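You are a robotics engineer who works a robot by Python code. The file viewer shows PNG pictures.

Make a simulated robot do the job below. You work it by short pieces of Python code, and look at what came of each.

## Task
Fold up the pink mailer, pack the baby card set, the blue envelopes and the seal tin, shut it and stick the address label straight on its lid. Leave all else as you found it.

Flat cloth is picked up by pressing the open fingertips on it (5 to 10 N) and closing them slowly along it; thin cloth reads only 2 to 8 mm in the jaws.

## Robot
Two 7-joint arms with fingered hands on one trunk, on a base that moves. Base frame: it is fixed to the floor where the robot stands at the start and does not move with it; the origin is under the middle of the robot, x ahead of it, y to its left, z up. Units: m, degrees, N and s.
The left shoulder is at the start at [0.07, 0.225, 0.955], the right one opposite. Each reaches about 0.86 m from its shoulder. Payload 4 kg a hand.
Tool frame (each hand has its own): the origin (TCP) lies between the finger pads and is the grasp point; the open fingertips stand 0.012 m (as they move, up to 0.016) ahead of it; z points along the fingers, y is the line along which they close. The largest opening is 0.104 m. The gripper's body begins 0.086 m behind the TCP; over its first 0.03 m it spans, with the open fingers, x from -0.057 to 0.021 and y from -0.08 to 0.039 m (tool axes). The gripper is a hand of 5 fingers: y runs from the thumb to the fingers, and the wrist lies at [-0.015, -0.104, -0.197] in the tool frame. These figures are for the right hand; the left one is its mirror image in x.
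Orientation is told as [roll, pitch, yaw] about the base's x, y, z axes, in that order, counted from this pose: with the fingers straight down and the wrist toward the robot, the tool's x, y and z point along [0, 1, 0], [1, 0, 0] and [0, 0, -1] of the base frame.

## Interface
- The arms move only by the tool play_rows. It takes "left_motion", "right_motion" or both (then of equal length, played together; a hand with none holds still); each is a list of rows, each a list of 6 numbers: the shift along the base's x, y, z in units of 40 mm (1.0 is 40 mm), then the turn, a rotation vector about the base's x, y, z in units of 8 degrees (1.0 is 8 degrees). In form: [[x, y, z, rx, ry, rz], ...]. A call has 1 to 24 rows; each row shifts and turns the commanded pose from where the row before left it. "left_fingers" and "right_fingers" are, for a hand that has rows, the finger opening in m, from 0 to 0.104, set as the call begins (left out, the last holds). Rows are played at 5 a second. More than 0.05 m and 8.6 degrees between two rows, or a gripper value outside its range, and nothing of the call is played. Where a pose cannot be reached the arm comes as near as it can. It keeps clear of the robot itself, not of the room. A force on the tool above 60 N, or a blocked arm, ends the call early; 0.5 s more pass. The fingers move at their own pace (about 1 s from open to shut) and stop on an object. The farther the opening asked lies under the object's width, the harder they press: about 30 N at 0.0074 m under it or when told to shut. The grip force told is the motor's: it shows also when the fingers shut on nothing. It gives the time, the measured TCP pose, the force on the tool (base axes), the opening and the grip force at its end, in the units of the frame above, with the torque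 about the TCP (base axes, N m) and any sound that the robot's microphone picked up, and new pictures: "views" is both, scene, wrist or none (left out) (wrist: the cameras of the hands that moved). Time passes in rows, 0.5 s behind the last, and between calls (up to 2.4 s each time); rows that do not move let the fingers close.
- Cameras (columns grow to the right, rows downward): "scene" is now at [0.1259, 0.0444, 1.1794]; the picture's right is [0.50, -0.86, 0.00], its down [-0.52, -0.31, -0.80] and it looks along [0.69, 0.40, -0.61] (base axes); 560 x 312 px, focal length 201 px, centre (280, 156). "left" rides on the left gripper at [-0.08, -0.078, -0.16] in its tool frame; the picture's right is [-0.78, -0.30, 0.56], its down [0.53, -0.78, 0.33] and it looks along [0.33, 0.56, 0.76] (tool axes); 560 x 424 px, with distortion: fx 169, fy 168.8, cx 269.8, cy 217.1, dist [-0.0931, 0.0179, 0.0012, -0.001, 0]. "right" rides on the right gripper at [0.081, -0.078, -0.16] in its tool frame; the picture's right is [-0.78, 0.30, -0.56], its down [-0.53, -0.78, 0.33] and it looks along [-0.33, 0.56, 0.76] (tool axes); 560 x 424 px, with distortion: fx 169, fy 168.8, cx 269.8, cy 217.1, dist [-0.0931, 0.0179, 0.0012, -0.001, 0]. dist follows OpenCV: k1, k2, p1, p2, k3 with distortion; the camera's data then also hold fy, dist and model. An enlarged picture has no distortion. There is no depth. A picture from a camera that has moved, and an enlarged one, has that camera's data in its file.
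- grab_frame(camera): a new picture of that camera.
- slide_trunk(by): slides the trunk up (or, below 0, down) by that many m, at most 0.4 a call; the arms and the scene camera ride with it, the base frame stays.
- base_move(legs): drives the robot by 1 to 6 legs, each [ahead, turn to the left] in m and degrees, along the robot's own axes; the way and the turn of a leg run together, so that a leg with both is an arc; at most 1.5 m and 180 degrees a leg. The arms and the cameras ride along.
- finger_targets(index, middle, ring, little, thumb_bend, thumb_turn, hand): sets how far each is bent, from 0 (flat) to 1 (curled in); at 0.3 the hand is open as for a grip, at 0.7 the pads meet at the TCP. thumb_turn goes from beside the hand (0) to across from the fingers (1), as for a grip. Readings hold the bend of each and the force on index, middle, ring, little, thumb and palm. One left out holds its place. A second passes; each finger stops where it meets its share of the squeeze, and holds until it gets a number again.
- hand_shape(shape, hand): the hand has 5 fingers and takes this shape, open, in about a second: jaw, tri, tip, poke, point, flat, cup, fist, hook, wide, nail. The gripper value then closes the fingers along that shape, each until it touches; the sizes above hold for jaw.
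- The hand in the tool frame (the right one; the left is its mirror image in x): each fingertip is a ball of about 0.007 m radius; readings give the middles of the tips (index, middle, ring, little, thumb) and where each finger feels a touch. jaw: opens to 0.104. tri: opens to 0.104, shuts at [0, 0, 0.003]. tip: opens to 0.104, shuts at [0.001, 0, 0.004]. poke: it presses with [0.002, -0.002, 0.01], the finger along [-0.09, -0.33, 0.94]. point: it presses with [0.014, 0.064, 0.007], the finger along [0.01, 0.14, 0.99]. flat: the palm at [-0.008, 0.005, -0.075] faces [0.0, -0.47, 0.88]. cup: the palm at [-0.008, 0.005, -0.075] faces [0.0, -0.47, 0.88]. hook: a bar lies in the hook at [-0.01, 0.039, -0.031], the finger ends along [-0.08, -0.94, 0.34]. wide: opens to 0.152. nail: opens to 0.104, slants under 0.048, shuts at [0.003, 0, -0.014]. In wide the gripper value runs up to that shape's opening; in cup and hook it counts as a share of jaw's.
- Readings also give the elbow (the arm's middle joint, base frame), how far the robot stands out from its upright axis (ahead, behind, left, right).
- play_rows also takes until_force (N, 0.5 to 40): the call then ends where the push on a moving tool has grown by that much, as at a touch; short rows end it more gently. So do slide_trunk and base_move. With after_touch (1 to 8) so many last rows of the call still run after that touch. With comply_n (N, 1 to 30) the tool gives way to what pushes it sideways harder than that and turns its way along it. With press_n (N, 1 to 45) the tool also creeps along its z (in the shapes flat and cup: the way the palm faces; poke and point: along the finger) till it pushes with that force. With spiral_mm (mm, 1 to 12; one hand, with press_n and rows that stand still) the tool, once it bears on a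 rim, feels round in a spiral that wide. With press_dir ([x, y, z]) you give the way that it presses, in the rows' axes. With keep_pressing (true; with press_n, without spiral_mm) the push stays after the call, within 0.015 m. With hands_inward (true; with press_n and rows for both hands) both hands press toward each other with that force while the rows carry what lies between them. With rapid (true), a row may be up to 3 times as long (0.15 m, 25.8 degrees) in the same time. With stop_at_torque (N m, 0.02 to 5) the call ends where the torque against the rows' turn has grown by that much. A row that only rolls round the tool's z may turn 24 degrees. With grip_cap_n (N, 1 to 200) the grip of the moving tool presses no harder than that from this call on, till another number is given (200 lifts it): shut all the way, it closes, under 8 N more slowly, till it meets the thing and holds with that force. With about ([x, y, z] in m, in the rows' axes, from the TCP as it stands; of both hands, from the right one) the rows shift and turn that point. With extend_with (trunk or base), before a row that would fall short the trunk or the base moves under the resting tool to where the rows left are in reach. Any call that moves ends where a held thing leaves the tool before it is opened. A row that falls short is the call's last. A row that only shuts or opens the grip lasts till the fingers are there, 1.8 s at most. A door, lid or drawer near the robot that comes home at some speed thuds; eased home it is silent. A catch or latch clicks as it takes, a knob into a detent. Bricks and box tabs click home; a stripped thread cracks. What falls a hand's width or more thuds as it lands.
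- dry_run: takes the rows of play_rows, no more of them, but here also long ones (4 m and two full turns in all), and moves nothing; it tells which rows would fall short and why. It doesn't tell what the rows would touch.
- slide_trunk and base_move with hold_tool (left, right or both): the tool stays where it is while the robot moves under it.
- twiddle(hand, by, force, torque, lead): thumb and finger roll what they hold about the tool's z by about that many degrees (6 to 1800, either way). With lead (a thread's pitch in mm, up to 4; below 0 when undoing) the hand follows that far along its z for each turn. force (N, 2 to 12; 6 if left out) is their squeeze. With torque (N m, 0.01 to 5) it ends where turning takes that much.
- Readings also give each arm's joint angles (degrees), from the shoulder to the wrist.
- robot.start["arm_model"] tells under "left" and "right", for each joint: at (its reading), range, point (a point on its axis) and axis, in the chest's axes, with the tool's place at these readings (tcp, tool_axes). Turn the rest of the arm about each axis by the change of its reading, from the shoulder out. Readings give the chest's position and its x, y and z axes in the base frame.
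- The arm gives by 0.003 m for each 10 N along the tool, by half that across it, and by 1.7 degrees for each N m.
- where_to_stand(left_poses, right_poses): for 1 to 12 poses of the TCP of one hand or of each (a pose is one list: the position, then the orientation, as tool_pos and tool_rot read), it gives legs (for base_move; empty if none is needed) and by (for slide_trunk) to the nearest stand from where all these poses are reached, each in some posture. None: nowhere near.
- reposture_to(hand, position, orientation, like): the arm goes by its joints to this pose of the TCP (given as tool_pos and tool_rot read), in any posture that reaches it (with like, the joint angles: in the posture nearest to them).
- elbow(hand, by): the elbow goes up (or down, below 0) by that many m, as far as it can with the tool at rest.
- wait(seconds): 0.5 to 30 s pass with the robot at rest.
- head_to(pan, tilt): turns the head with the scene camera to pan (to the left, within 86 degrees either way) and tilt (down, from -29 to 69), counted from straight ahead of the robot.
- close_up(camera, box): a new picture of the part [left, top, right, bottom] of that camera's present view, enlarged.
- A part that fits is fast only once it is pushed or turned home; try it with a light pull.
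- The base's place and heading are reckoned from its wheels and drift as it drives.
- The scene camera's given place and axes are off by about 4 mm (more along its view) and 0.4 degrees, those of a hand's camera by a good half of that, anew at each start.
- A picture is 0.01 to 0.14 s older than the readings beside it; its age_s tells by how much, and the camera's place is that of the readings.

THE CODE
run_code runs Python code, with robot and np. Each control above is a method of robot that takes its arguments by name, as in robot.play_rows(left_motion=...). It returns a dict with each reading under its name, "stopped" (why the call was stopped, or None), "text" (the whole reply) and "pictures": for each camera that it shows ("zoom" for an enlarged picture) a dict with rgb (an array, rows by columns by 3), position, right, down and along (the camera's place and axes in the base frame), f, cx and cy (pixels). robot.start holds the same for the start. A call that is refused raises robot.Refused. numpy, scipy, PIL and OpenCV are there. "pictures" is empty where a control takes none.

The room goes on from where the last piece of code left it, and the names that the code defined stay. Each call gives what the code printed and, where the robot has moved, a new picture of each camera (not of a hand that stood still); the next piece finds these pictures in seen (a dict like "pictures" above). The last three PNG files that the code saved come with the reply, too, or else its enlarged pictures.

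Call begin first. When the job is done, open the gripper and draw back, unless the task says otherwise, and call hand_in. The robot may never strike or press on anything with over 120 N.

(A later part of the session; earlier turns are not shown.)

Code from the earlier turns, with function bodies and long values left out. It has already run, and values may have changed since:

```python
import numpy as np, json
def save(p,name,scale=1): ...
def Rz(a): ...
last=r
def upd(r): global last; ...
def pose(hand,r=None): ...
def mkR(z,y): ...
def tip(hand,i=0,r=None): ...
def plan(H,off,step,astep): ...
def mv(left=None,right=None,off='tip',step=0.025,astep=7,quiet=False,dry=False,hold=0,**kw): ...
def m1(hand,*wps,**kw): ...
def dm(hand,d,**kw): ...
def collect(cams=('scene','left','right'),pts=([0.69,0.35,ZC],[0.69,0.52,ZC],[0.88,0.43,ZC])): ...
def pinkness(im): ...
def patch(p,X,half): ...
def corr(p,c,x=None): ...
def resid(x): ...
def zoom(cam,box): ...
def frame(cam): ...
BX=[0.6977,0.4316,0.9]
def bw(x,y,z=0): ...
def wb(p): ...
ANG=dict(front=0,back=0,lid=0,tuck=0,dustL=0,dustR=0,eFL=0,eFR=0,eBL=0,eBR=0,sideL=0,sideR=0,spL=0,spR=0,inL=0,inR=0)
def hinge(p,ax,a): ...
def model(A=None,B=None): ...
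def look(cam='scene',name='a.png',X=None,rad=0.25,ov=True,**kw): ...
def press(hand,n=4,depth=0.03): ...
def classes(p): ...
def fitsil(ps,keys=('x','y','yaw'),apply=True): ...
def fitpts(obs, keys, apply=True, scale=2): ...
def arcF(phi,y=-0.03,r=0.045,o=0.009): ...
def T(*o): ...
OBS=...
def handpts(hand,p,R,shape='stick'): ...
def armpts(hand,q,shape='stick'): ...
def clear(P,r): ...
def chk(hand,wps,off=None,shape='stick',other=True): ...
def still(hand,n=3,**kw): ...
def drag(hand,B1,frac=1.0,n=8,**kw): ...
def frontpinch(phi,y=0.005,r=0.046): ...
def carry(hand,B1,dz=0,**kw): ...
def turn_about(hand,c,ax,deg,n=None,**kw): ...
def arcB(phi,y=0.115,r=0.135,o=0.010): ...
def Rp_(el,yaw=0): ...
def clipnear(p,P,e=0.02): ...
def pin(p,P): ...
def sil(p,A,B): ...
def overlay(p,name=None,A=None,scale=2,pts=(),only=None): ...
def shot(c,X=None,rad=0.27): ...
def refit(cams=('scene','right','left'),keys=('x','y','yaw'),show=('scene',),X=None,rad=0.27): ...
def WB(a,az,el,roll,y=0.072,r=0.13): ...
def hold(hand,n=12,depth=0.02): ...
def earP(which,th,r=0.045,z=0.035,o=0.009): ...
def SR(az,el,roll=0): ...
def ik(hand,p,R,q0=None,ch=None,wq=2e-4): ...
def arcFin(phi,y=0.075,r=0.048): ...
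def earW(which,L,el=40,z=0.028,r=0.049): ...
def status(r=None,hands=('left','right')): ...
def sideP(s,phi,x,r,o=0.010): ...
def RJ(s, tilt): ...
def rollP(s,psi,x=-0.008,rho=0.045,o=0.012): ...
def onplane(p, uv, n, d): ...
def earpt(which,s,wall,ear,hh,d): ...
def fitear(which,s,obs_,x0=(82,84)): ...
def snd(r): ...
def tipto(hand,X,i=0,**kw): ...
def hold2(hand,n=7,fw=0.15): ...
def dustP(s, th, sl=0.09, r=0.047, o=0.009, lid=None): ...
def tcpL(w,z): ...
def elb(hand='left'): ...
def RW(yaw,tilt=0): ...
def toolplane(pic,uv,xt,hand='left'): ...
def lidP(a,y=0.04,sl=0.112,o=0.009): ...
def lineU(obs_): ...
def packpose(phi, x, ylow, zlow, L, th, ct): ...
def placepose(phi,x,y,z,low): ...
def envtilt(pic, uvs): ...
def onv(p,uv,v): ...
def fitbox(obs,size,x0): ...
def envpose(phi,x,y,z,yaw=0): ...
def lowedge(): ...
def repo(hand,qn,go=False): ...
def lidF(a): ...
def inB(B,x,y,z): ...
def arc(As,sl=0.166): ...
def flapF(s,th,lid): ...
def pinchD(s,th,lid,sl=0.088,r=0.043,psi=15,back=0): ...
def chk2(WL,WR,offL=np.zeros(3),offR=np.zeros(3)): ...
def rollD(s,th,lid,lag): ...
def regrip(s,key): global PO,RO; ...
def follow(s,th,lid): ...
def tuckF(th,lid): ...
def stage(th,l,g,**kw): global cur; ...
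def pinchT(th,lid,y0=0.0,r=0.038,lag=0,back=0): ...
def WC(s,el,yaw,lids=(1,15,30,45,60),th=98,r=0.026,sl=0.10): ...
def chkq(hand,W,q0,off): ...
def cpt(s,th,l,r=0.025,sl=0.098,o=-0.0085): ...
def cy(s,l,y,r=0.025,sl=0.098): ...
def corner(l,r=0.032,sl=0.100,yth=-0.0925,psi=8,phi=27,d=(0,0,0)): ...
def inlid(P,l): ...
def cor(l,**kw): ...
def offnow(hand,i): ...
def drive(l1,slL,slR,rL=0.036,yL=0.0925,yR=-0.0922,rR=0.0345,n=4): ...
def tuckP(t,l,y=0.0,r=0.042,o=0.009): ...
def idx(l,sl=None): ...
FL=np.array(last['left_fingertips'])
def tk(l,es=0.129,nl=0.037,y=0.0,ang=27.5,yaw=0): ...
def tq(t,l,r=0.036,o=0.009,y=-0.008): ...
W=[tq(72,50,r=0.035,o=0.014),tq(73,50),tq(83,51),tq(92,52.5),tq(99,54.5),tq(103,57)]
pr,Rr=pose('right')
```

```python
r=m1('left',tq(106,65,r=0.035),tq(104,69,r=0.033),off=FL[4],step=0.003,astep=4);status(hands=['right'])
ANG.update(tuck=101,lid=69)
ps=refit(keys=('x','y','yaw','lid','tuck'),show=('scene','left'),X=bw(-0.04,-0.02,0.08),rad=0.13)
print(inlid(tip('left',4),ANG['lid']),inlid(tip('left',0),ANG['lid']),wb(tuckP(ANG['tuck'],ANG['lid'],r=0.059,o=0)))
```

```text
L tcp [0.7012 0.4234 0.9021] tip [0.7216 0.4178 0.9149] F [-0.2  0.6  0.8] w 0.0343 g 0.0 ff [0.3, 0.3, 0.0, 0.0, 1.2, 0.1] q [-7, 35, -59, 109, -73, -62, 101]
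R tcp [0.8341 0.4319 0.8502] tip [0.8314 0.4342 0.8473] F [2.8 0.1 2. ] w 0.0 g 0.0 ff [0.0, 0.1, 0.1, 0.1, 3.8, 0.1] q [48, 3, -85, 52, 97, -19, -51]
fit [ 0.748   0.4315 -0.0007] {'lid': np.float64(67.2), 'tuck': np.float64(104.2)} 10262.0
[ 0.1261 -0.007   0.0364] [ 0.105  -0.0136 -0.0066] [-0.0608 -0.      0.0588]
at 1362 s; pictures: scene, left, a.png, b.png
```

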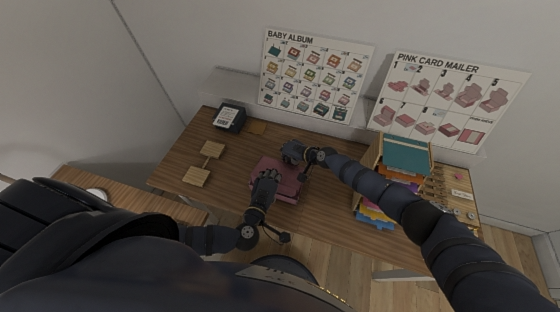

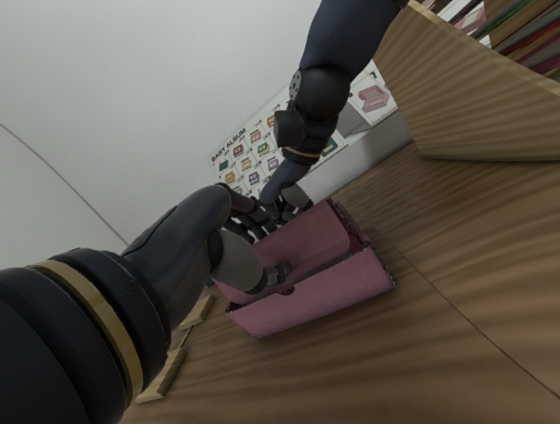

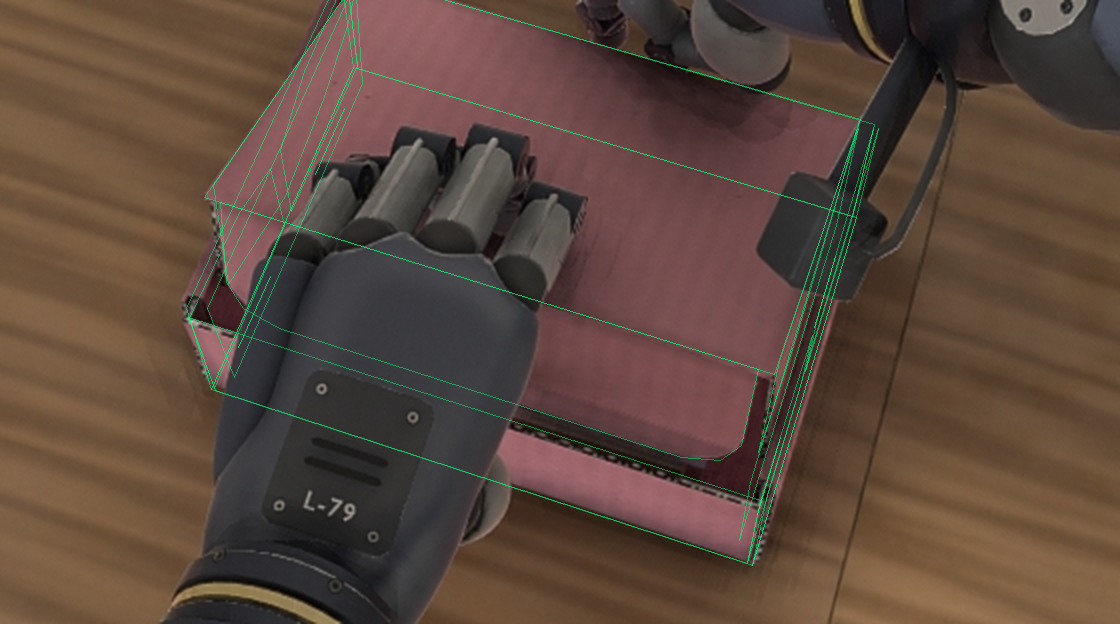

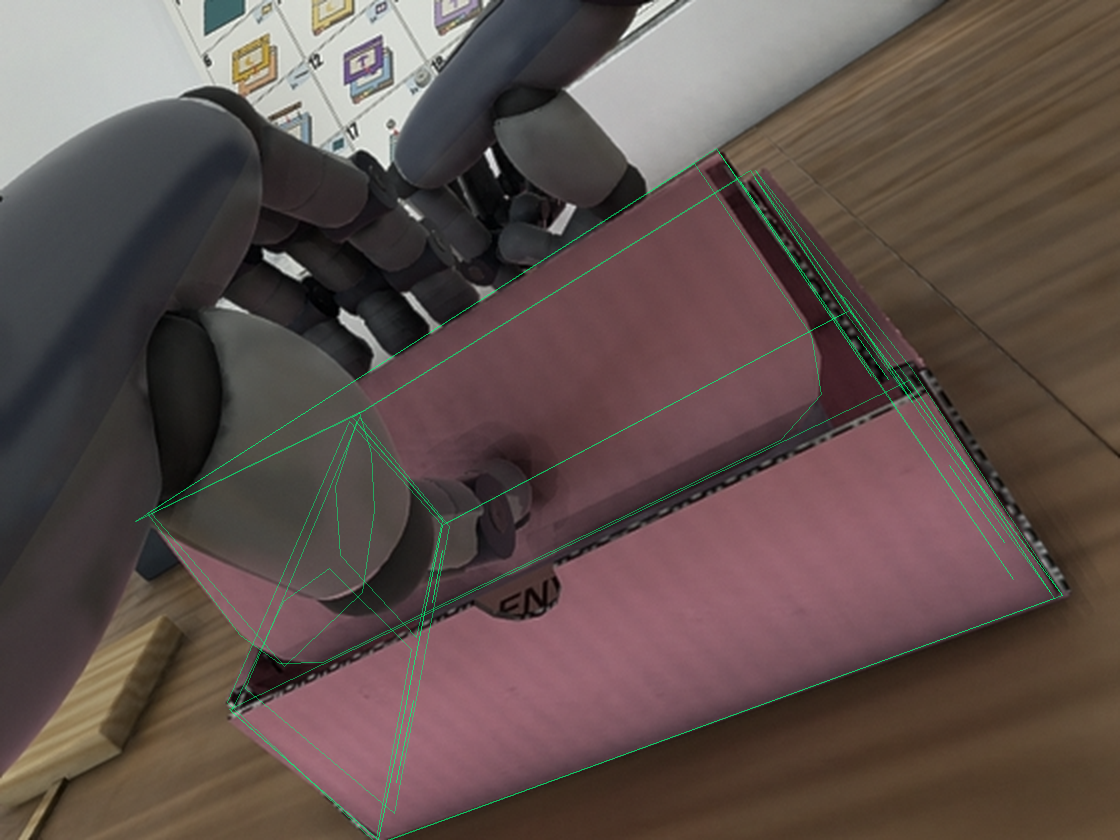

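```python
oI_L=offnow('left',0);iL=inlid(tip('left',0),ANG['lid'])
def li(l,el,es=None,y=None):
    o,Rl=lidF(l);v=iL.copy()
    if es: v[0]=es
    if y is not None: v[1]=y
    return o+Rl@v,Rp_(el,BX[2])
print(np.degrees(np.arcsin(-pose('left')[1][2,2])))
m1('left',li(70,58),li(71,66),off=oI_L,step=0.003,astep=3);status(hands=['right'])
dm('right',[0.02,-0.005,0.012],step=0.006)
dm('right',[0.0,-0.07,0.08],step=0.02)
ANG.update(tuck=96,lid=71)
ps=refit(keys=('x','y','yaw','lid','tuck'),show=('scene','left','right'),X=bw(-0.02,0,0.07),rad=0.16)
print(inlid(tip('left',4),ANG['lid']),inlid(tip('left',0),ANG['lid']),wb(tuckP(ANG['tuck'],ANG['lid'],r=0.059,o=0)))
```

```text
49.19959560538398
L tcp [0.6956 0.4238 0.9018] tip [0.7198 0.4178 0.9075] F [0.3 0.1 1. ] w 0.0356 g 0.2 ff [0.4, 1.5, 0.1, 0.0, 0.1, 0.0] q [-4, 37, -56, 119, -44, -63, 81]
R tcp [0.8338 0.4327 0.8516] tip [0.831  0.435  0.8487] F [1.5 0.3 2.2] w 0.0 g 0.0 ff [0.0, 0.0, 0.0, 0.0, 2.7, 0.0] q [48, 3, -85, 52, 97, -19, -51]
R tcp [0.8544 0.4281 0.8615] tip [0.8517 0.4304 0.8586] F [-0.2  0.6 -0.1] w 0.0 g 0.1 ff [0.0, 0.0, 0.0, 0.0, 0.1, 0.0] q [48, 2, -81, 49, 100, -23, -57]
R tcp [0.855  0.357  0.9419] tip [0.8522 0.3594 0.939 ] F [-0.1  0.2  0. ] w 0.0 g 0.0 ff [0.1, 0.0, 0.0, 0.0, 0.0, 0.0] q [58, 20, -88, 74, 93, -23, -36]
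fit [ 0.7473  0.4302 -0.1975] {'lid': np.float64(70.7), 'tuck': np.float64(98.7)} 7180.0
[ 0.14   -0.0062  0.0294] [ 0.1031 -0.012  -0.0063] [-0.0658 -0.      0.0519]
at 1366 s; pictures: scene, right, left, a.png, b.png, c.png
```

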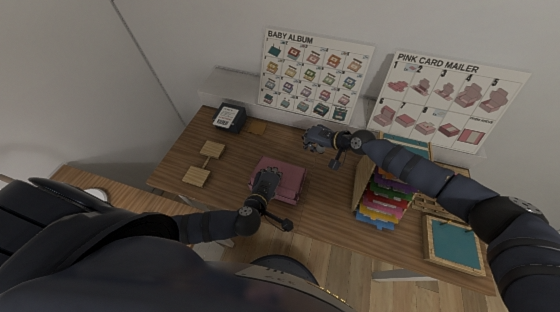

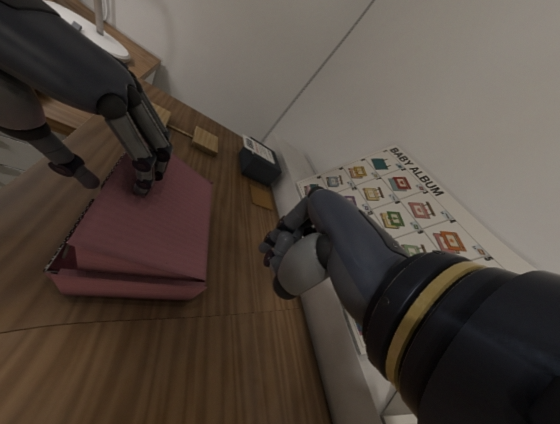

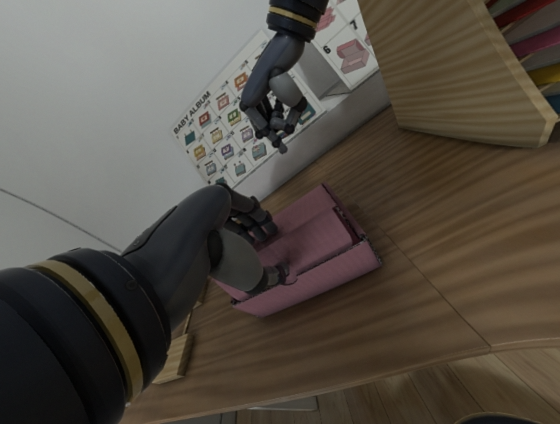

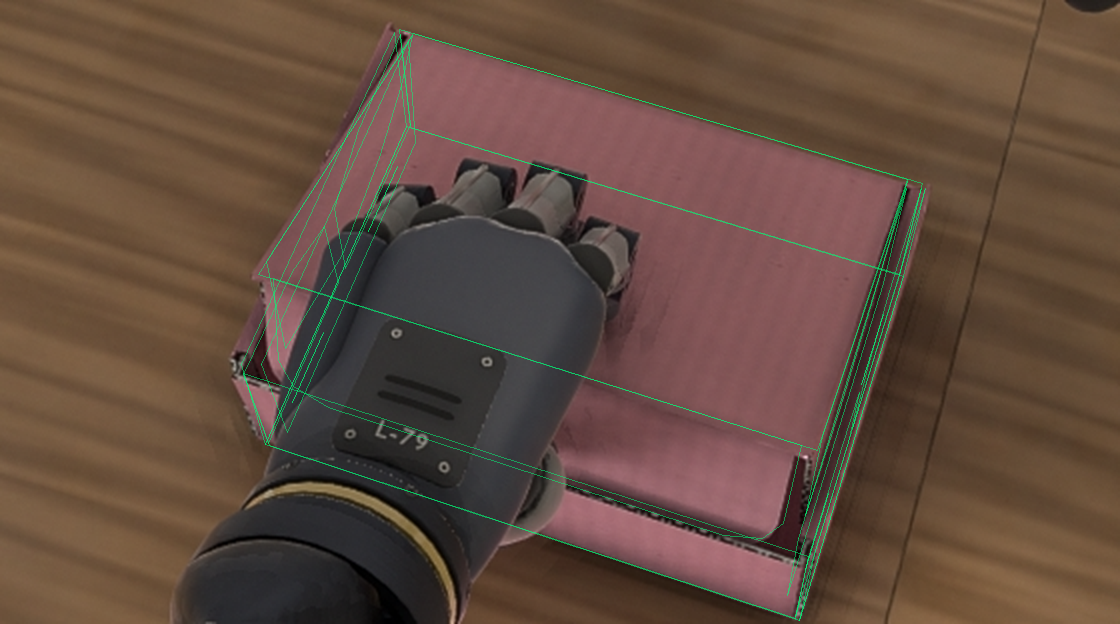

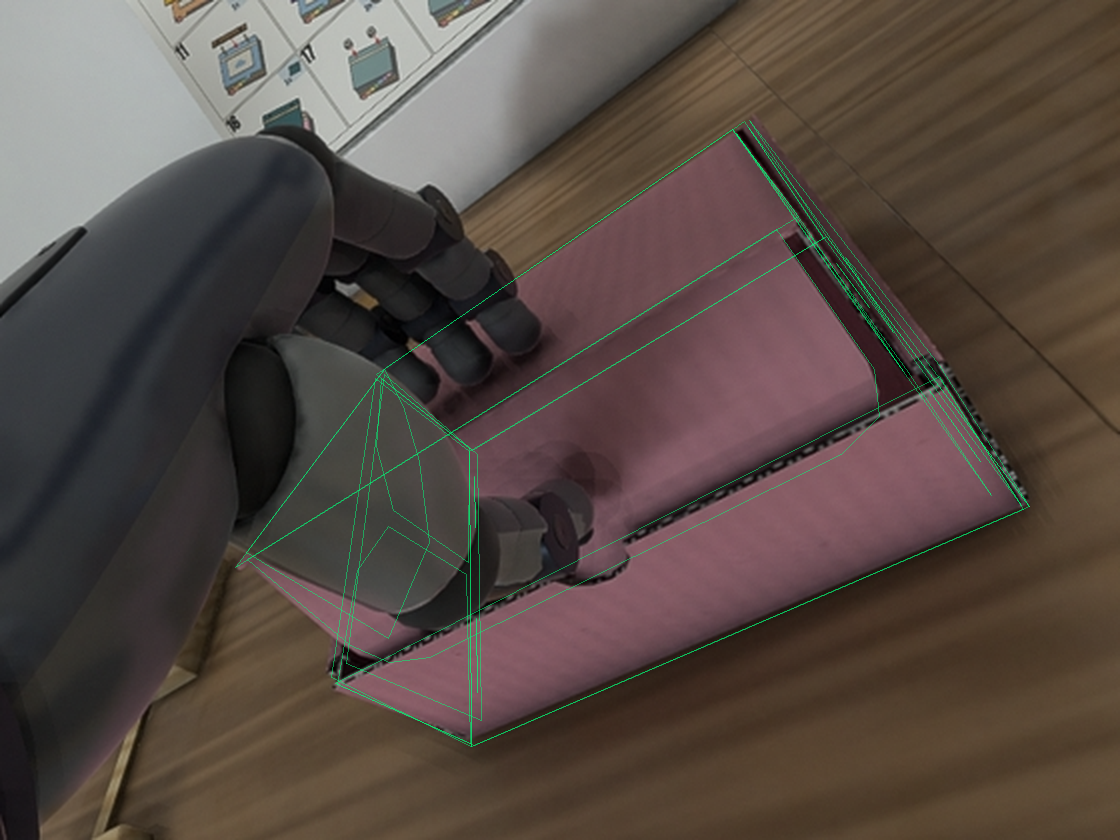

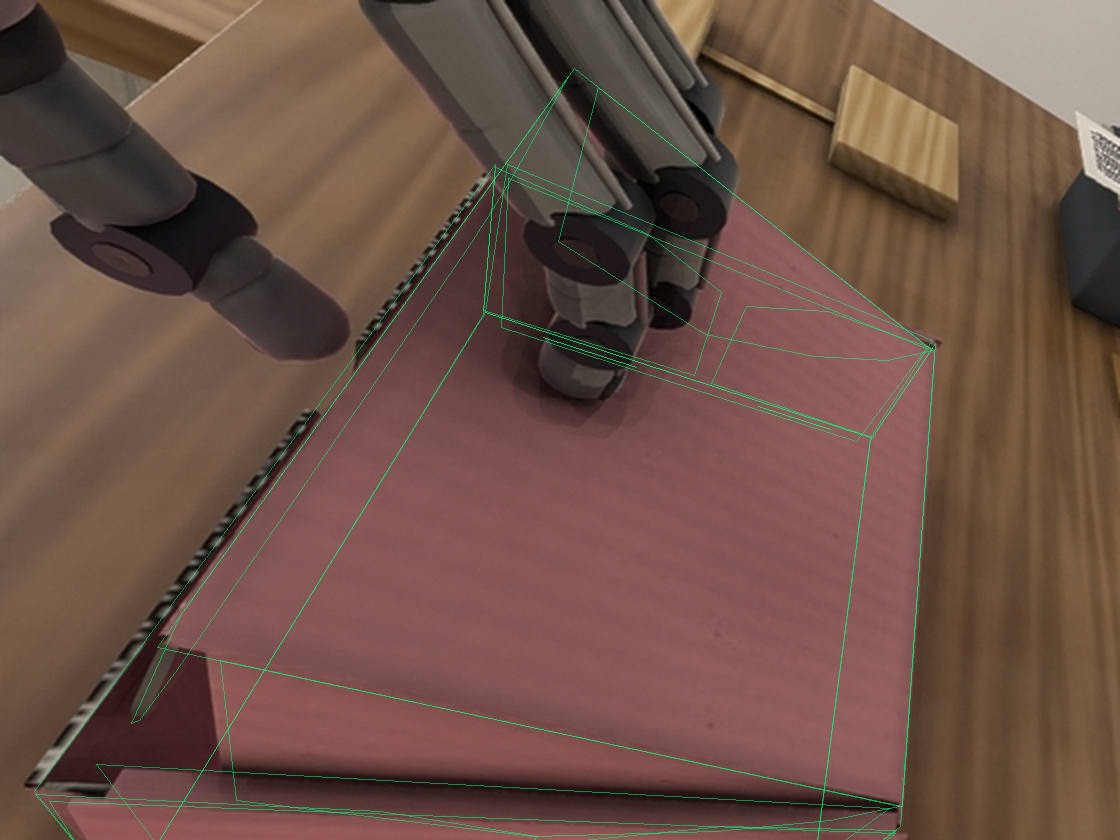

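```python
oI_L=offnow('left',0);iL=inlid(tip('left',0),ANG['lid'])
m1('left',li(72,76),li(74,85),off=oI_L,step=0.003,astep=3)
r=m1('left',li(78,86),li(82,87),li(86,88),li(90,88),off=oI_L,step=0.003,astep=3,until_force=5);print(snd(r))
ANG.update(tuck=90,lid=88)
ps=refit(keys=('x','y','yaw','lid'),show=('scene','left','right'),X=bw(-0.02,0,0.06),rad=0.16)
print(wb(tip('left',0)),wb(tip('left',4)))
```

```text
L tcp [0.6912 0.4234 0.9044] tip [0.7164 0.4178 0.9025] F [ 0.8 -0.7  0.6] w 0.0348 g 0.1 ff [0.0, 1.5, 0.1, 0.0, 0.0, 0.0] q [4, 38, -53, 123, -12, -74, 66]
L tcp [0.6876 0.4236 0.8783] tip [0.7129 0.4175 0.8752] F [0.7 0.1 1.7] w 0.0352 g 0.0 ff [1.1, 0.0, 0.0, 0.0, 0.0, 0.0] q [4, 37, -53, 119, -10, -72, 66]
  >> None ['heard: click, click']
['heard: click, click']
fit [ 0.7472  0.4299 -0.3375] {'lid': np.float64(97.0)} 8520.0
[-0.0342 -0.0126  0.0737] [-0.0858 -0.0065  0.072 ]
at 1371 s; pictures: scene, left, a.png, b.png, c.png
```

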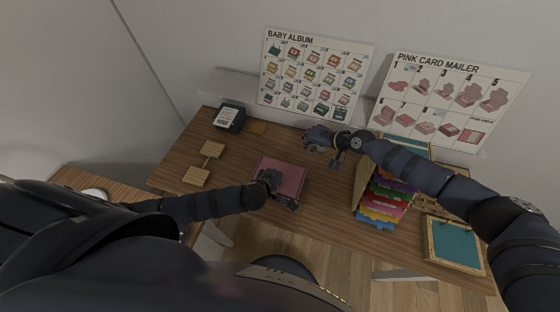

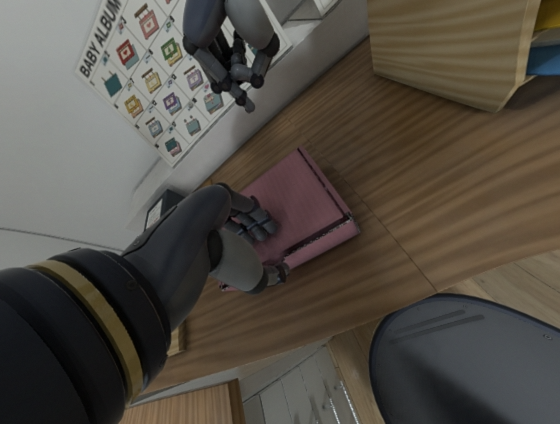

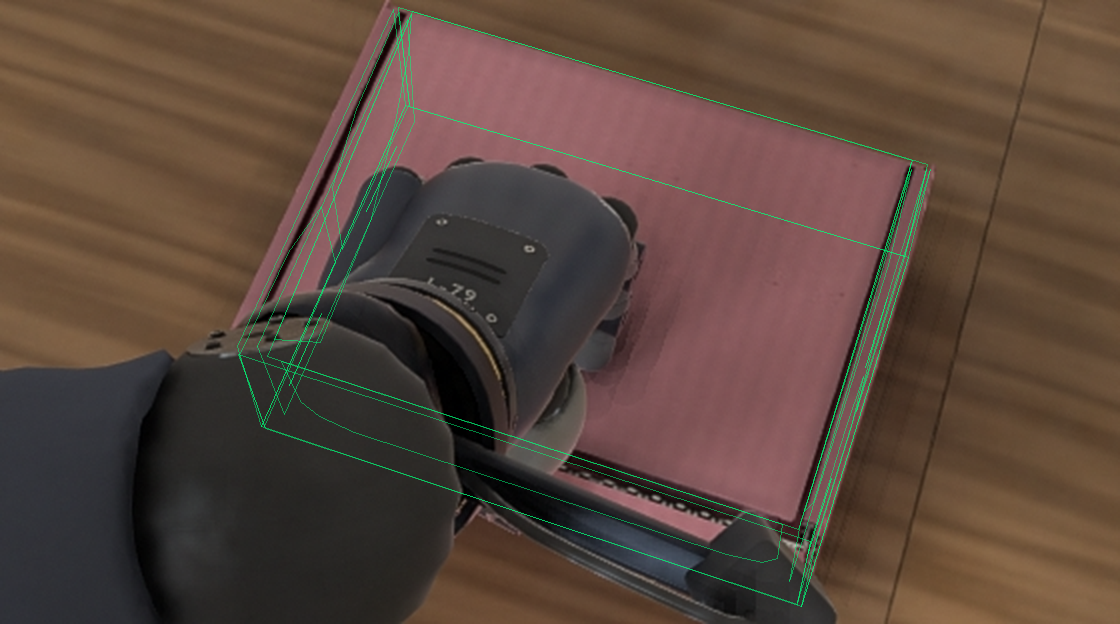

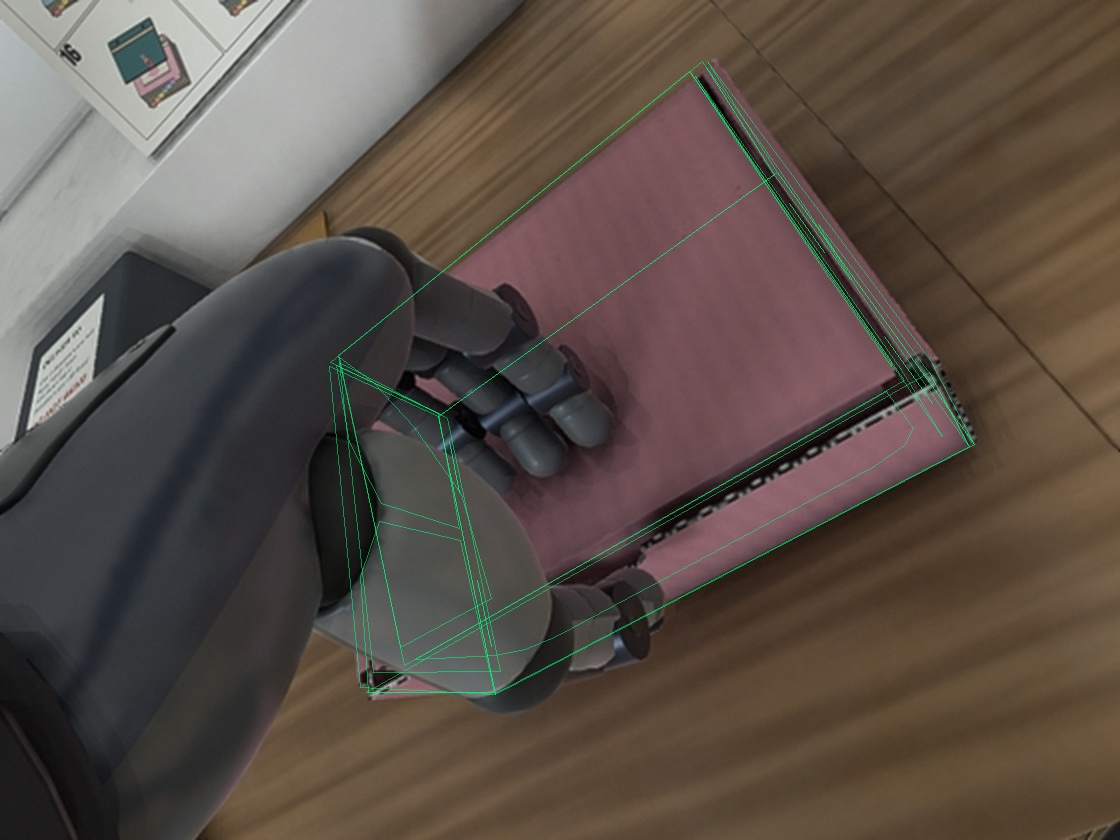

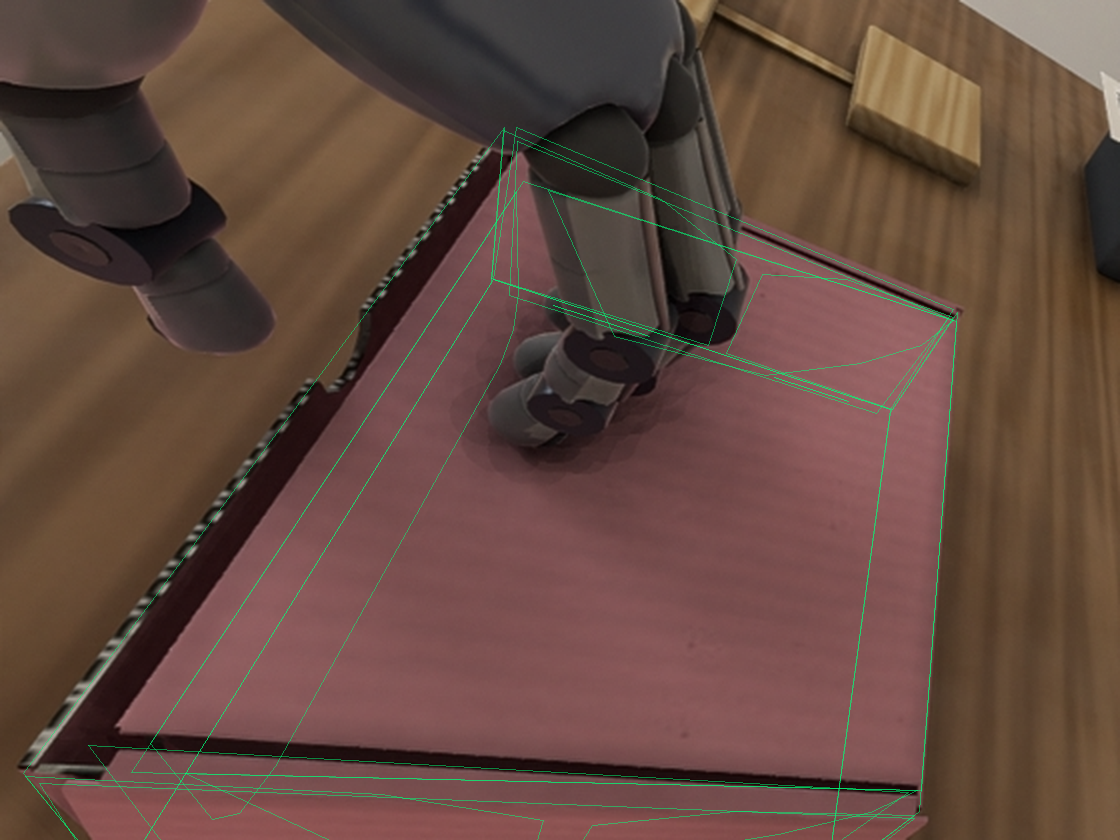

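```python
r=dm('left',[0,0,-0.003],step=0.001,until_force=3);print(snd(r),wb(tip('left',0)))
r=dm('left',[0,0,0.02],step=0.004);print(snd(r))
m1('left',(bw(-0.06,0.13,0.17),Rp_(55,-20)),off='tcp',step=0.02)
upd(robot.wait(seconds=3))
ANG.update(tuck=90,lid=90)
ps=refit(keys=('x','y','yaw'),show=('scene','left','right'),X=bw(0,0,0.05),rad=0.16)
```

```text
L tcp [0.6875 0.4241 0.8752] tip [0.7119 0.418  0.8726] F [-0.4  0.1  0.3] w 0.0351 g 0.1 ff [1.1, 0.1, 0.0, 0.0, 0.1, 0.0] q [4, 37, -53, 118, -11, -71, 66]
[] [-0.0352 -0.0121  0.0711]
L tcp [0.6862 0.4253 0.8948] tip [0.7106 0.4192 0.8922] F [ 0.7 -0.1 -0.5] w 0.0351 g 0.1 ff [0.0, 0.0, 0.0, 0.0, 0.0, 0.0] q [4, 37, -52, 122, -9, -74, 64]
[]
L tcp [0.6887 0.5599 0.9719] tip [0.7073 0.5466 0.9828] F [-0.2 -0.2 -0.4] w 0.0351 g 0.1 ff [0.0, 0.0, 0.1, 0.0, 0.0, 0.0] q [-32, 72, -27, 124, -74, -32, 124]
fit [ 0.7476  0.4316 -0.5053] {} 5064.0
at 1379 s; pictures: scene, left, a.png, b.png, c.png
```

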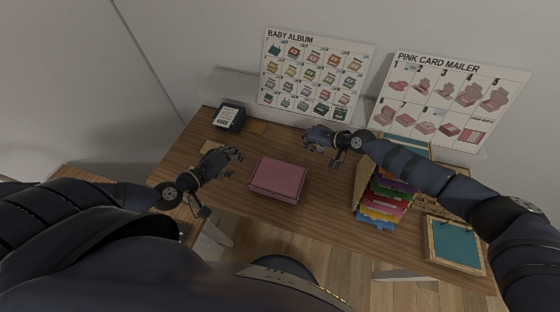

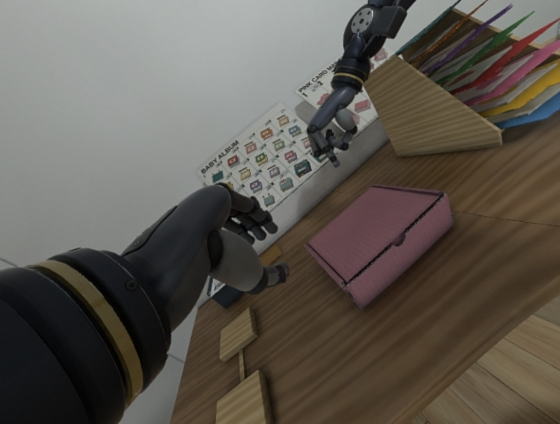

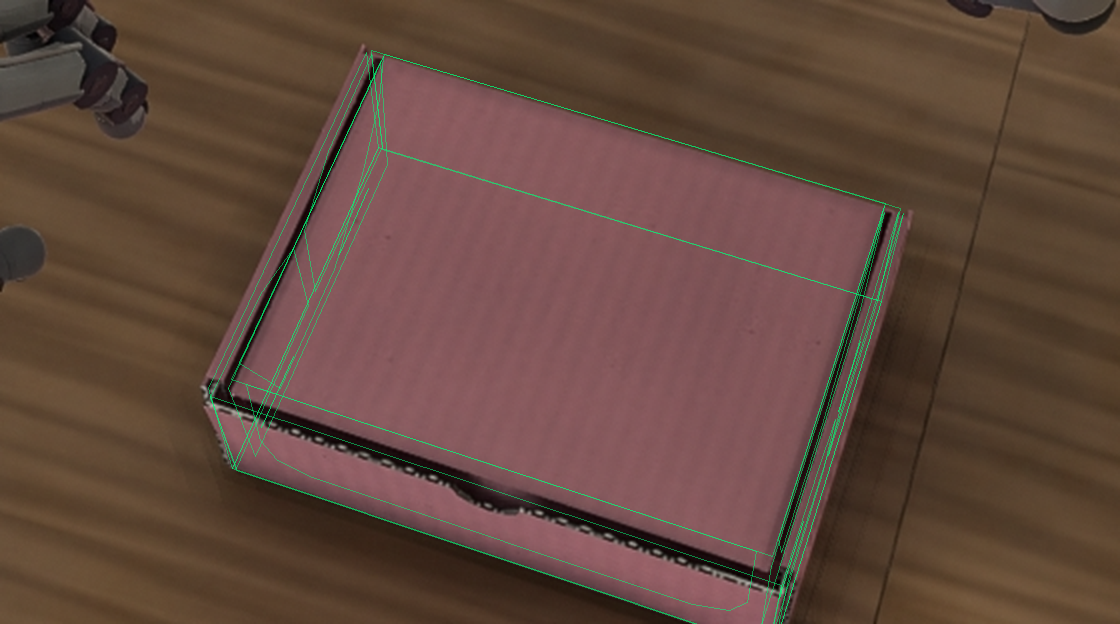

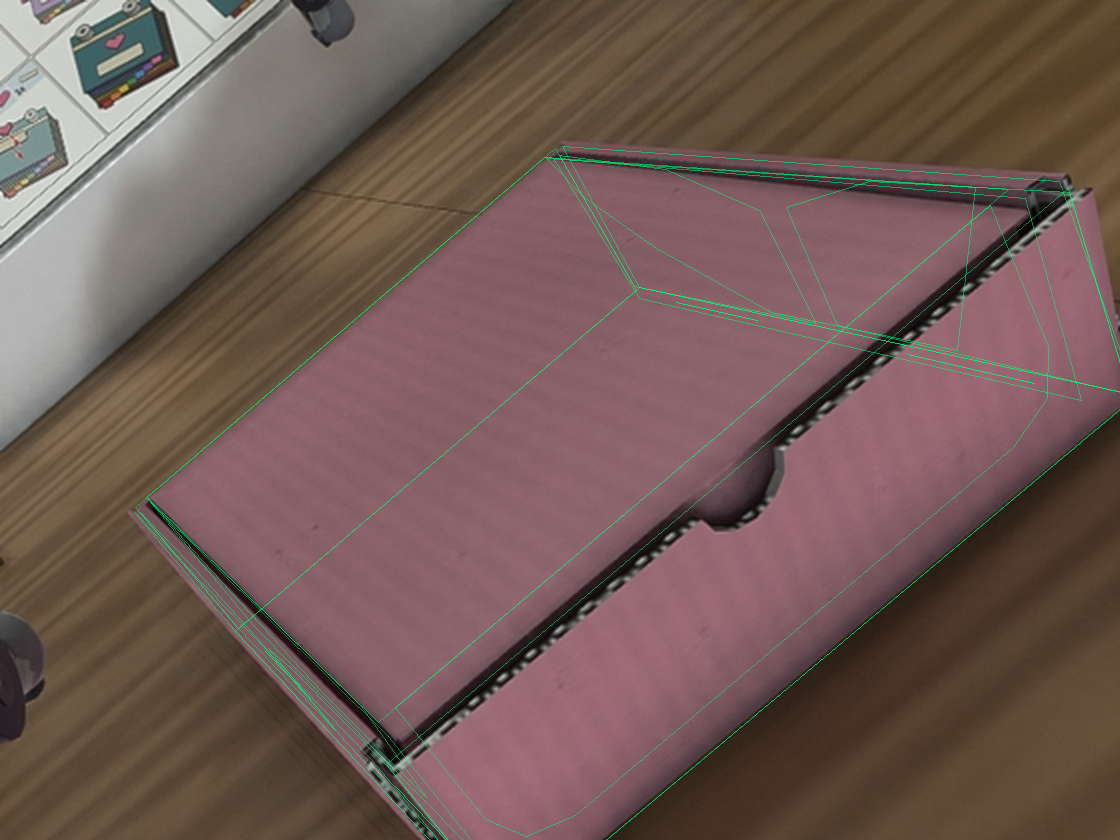

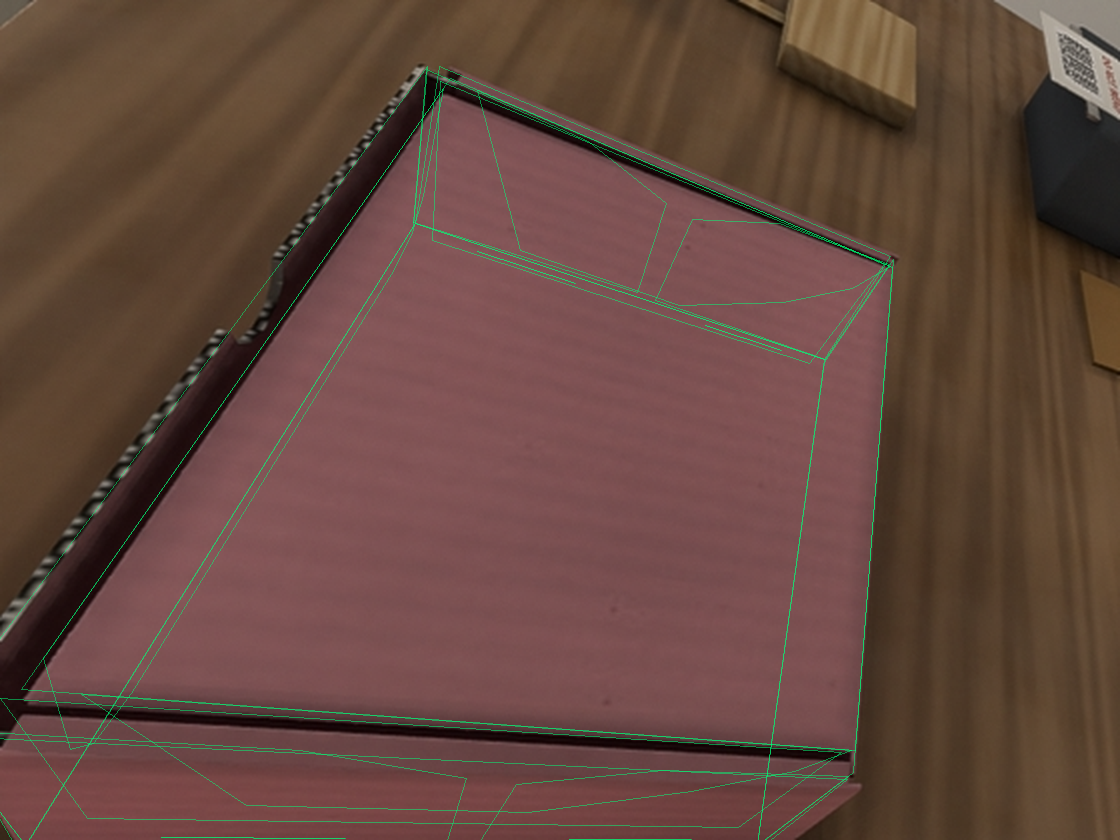

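```python
zp=zoom('right',[290,130,470,266]);
p,R=pose('right')
chk2([pose('left')],[(np.array([0.80,0.30,1.02]),Rp_(55,35)),(np.array([0.70,0.25,1.03]),Rp_(45,25))])
m1('right',(np.array([0.80,0.30,1.02]),Rp_(55,35)),(np.array([0.70,0.25,1.03]),Rp_(45,25)),off='tcp',step=0.02,astep=5)
z1=zoom('scene',[365,45,535,140]);save(z1,'a.png',2)
z2=zoom('scene',[420,95,510,160]);save(z2,'b.png',2)
z3=zoom('scene',[190,88,284,141]);save(z3,'c.png',2)
```

```text
[-31, 72, -27, 124, -73, -32, 123] [2, 10, -30, 114, 15, -38, -5] 0.000 0.000 gap 0.247 (np.int64(13), np.int64(13)) {} {}
[-31, 72, -27, 124, -73, -32, 123] [-27, 9, -23, 129, 6, -18, -8] 0.000 0.000 gap 0.244 (np.int64(13), np.int64(13)) {} {}
R tcp [0.6949 0.2503 1.03  ] tip [0.6956 0.2544 1.028 ] F [-0.9  0.3  0.5] w 0.0 g 0.1 ff [0.0, 0.1, 0.0, 0.0, 0.1, 0.1] q [-22, 22, -32, 129, -30, -21, 35]
at 1382 s; pictures: scene, right, a.png, b.png, c.png
```

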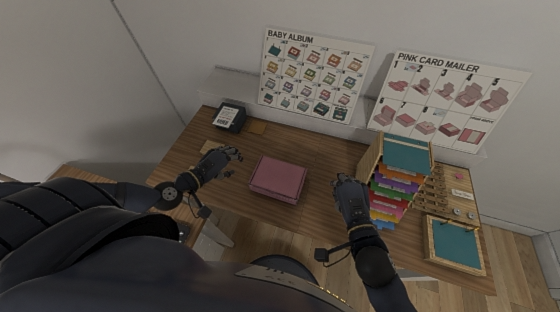

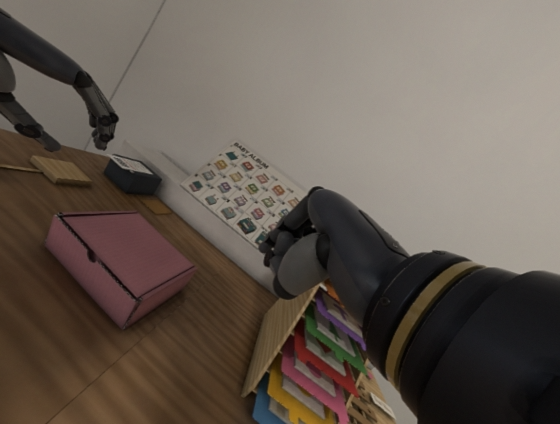

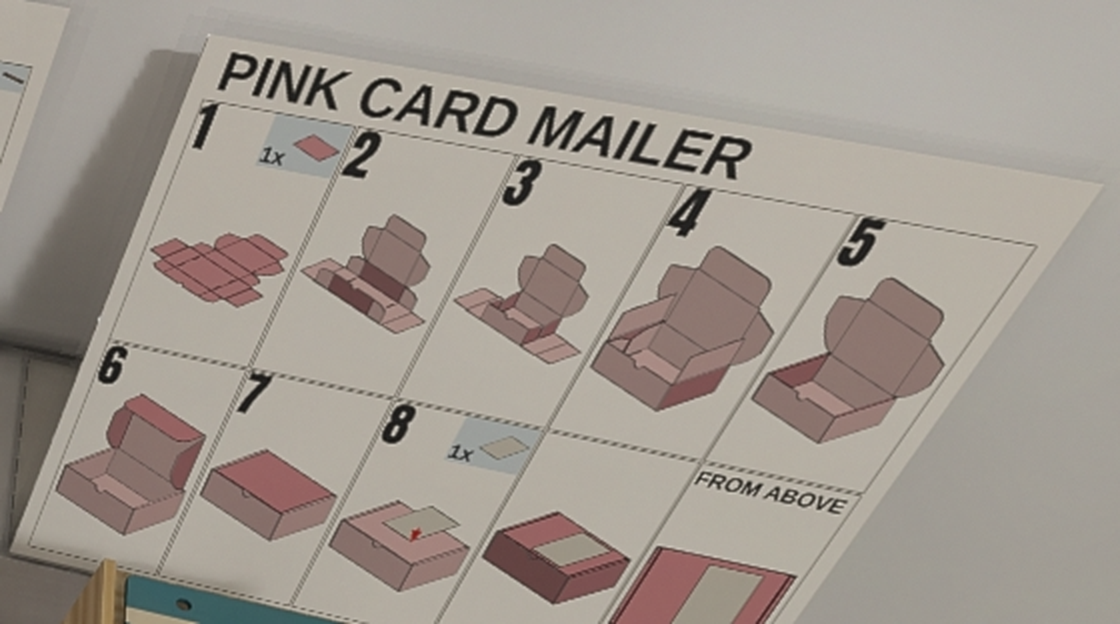

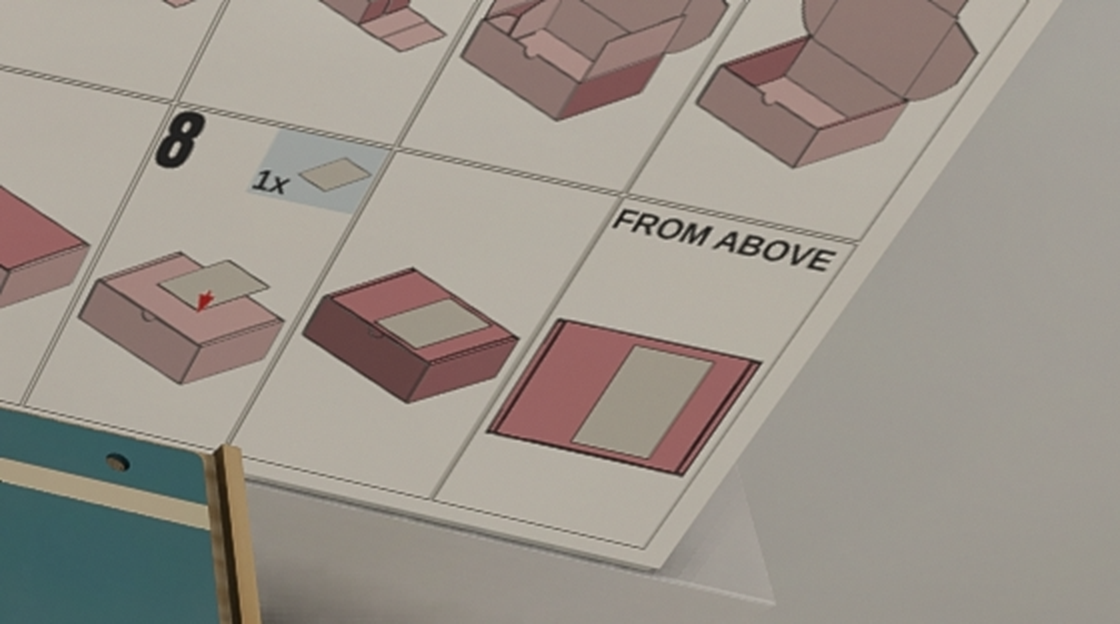

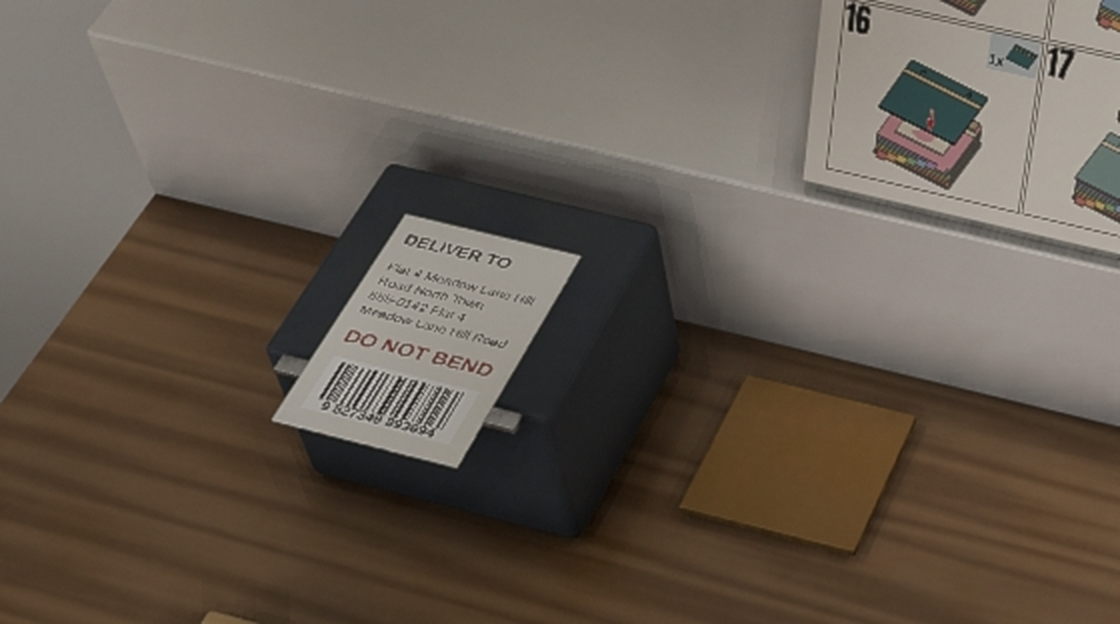

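```python
import cv2
Hm=cv2.getPerspectiveTransform(np.float32([[559,320],[762,362],[684,476],[487,432]]),np.float32([[0.068,0.0975],[0.068,-0.0975],[-0.068,-0.0975],[-0.068,0.0975]]))
Lp=cv2.perspectiveTransform(np.float32([[[635,345],[714,363],[650,459],[571,441]]]),Hm)[0];print(Lp.round(4),Lp.mean(0))
def Ru(el,yaw=0):
    c,s_=np.cos(np.radians(el)),np.sin(np.radians(el));return Rz(yaw)@mkR([c,0,-s_],[-s_,0,-c])
Wp=[(np.array([0.84,0.75,0.89]),Ru(5,1.5)),(np.array([0.899,0.75,0.8775]),Ru(0,1.5)),(np.array([0.80,0.60,0.96]),Ru(5,0)),(bw(-0.05,-0.02,0.12),Ru(10,0)),(bw(-0.05,-0.02,0.09),Ru(12,0))]
print(last['left_joint angles'], robot.start['arm_model']['left'].keys())
for q0 in ([0,30,-50,100,-90,-50,-60],[0,30,-50,100,90,50,90],[10,10,0,100,0,0,-90],[10,10,0,100,90,-30,160],[10,10,-10,100,-100,10,10]):
    print(q0);chkq('left',Wp,q0,np.zeros(3))
print(OBS)
```

```text
[[ 0.0583  0.0181]
 [ 0.0567 -0.0584]
 [-0.058  -0.0592]
 [-0.0575  0.0187]] [-0.0001 -0.0202]
[-31.7, 72.3, -26.9, 123.9, -73.8, -32.5, 123.8] dict_keys(['at', 'range', 'point', 'axis', 'slides', 'tcp', 'tool_axes'])
[0, 30, -50, 100, -90, -50, -60]
[17, 66, -62, 87, -14, -20, -86] 0.000 0.0 elb [0.44 0.81 1.22] {'goods': (0.018, 18)}
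[21, 55, -57, 72, -21, -14, -86] 0.000 0.0 elb [0.46 0.78 1.17] {'table': (0.038, 18), 'goods': (-0.002, 18)}
[18, 65, -63, 117, -7, -50, -95] 0.000 0.0 elb [0.44 0.81 1.21] {}
[11, 36, -73, 120, -22, -79, -99] 0.000 0.0 elb [0.44 0.7  1.09] {}
[11, 35, -73, 115, -21, -76, -98] 0.000 0.0 elb [0.44 0.69 1.08] {}
[0, 30, -50, 100, 90, 50, 90]
[21, 67, -67, 87, 163, 21, 100] 0.000 0.0 elb [0.44 0.81 1.23] {'goods': (0.018, 18)}
[23, 56, -62, 72, 155, 15, 101] 0.000 0.0 elb [0.47 0.78 1.18] {'table': (0.038, 18), 'goods': (-0.002, 18)}
[84, 55, -146, 116, 163, 56, 130] 0.002 1.5 elb [0.58 0.78 1.32] {}
[25, 38, -89, 120, 163, 83, 93] 0.000 0.0 elb [0.5  0.7  1.11] {}
[22, 37, -86, 115, 163, 79, 91] 0.000 0.0 elb [0.49 0.7  1.1 ] {}
[10, 10, 0, 100, 0, 0, -90]
[0, 59, -35, 87, 6, -19, -118] 0.000 0.0 elb [0.4  0.8  1.18] {'goods': (0.018, 18)}
[11, 50, -38, 72, 4, -13, -122] 0.000 0.0 elb [0.44 0.76 1.15] {'table': (0.038, 18), 'goods': (-0.002, 18)}
[-3, 56, -35, 117, -3, -48, -114] 0.000 0.0 elb [0.39 0.78 1.16] {}
[-7, 28, -52, 120, -27, -72, -116] 0.000 0.0 elb [0.36 0.66 1.06] {}
[-7, 27, -52, 115, -26, -69, -115] 0.000 0.0 elb [0.36 0.66 1.06] {}
[10, 10, 0, 100, 90, -30, 160]
[-8, 23, 14, 87, 38, -38, 162] 0.000 0.0 elb [0.36 0.65 1.06] {'goods': (0.018, 18)}
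[2, 23, 9, 72, 44, -29, 154] 0.000 0.0 elb [0.41 0.65 1.06] {'table': (0.038, 18), 'goods': (-0.002, 18)}
[-15, 3, 12, 117, 13, -54, 171] 0.000 0.0 elb [0.31 0.54 1.04] {}
[-35, -22, -7, 121, -15, -43, 171] 0.003 2.6 elb [0.21 0.4  1.1 ] {}
[-34, -22, -5, 116, -15, -41, 171] 0.003 2.6 elb [0.22 0.4  1.09] {}
[10, 10, -10, 100, -100, 10, 10]
[-10, 35, 2, 87, -144, 30, 0] 0.000 0.0 elb [0.35 0.71 1.09] {'goods': (0.018, 18)}
[2, 33, -5, 72, -140, 21, -7] 0.000 0.0 elb [0.41 0.7  1.08] {'table': (0.038, 18), 'goods': (-0.002, 18)}
[-9, -16, 28, 116, -163, 60, -36] 0.001 1.2 elb [0.34 0.44 1.04] {}
[-37, -22, 2, 119, -163, 36, -36] 0.017 12.8 elb [0.2 0.4 1.1] {}
[-35, -22, 4, 114, -163, 34, -36] 0.016 12.5 elb [0.21 0.4  1.1 ] {}
{'rack': ([0.695, -0.04, 0.8], [0.93, 0.138, 0.87]), 'lamp': ([0.05, 0.74, 1.15], [0.14, 1.1, 1.2]), 'table': ([0.585, -0.45, 0.76], [1.1, 0.97, 0.8]), 'desk': ([-1, 0.665, 0.69], [0.585, 1.3, 0.76]), 'goods': ([0.61, 0.69, 0.8], [0.86, 0.85, 0.84]), 'printer': ([0.92, 0.69, 0.8], [1.06, 0.83, 0.875]), 'ledge': ([1.055, -0.4, 0.8], [1.3, 1, 1.2]), 'rack2': ([0.73, -0.04, 0.87], [0.93, 0.138, 0.95]), 'rack3': ([0.775, -0.04, 0.95], [0.93, 0.138, 1.04])}
at 1382 s; pictures: none, as the robot has not moved
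```

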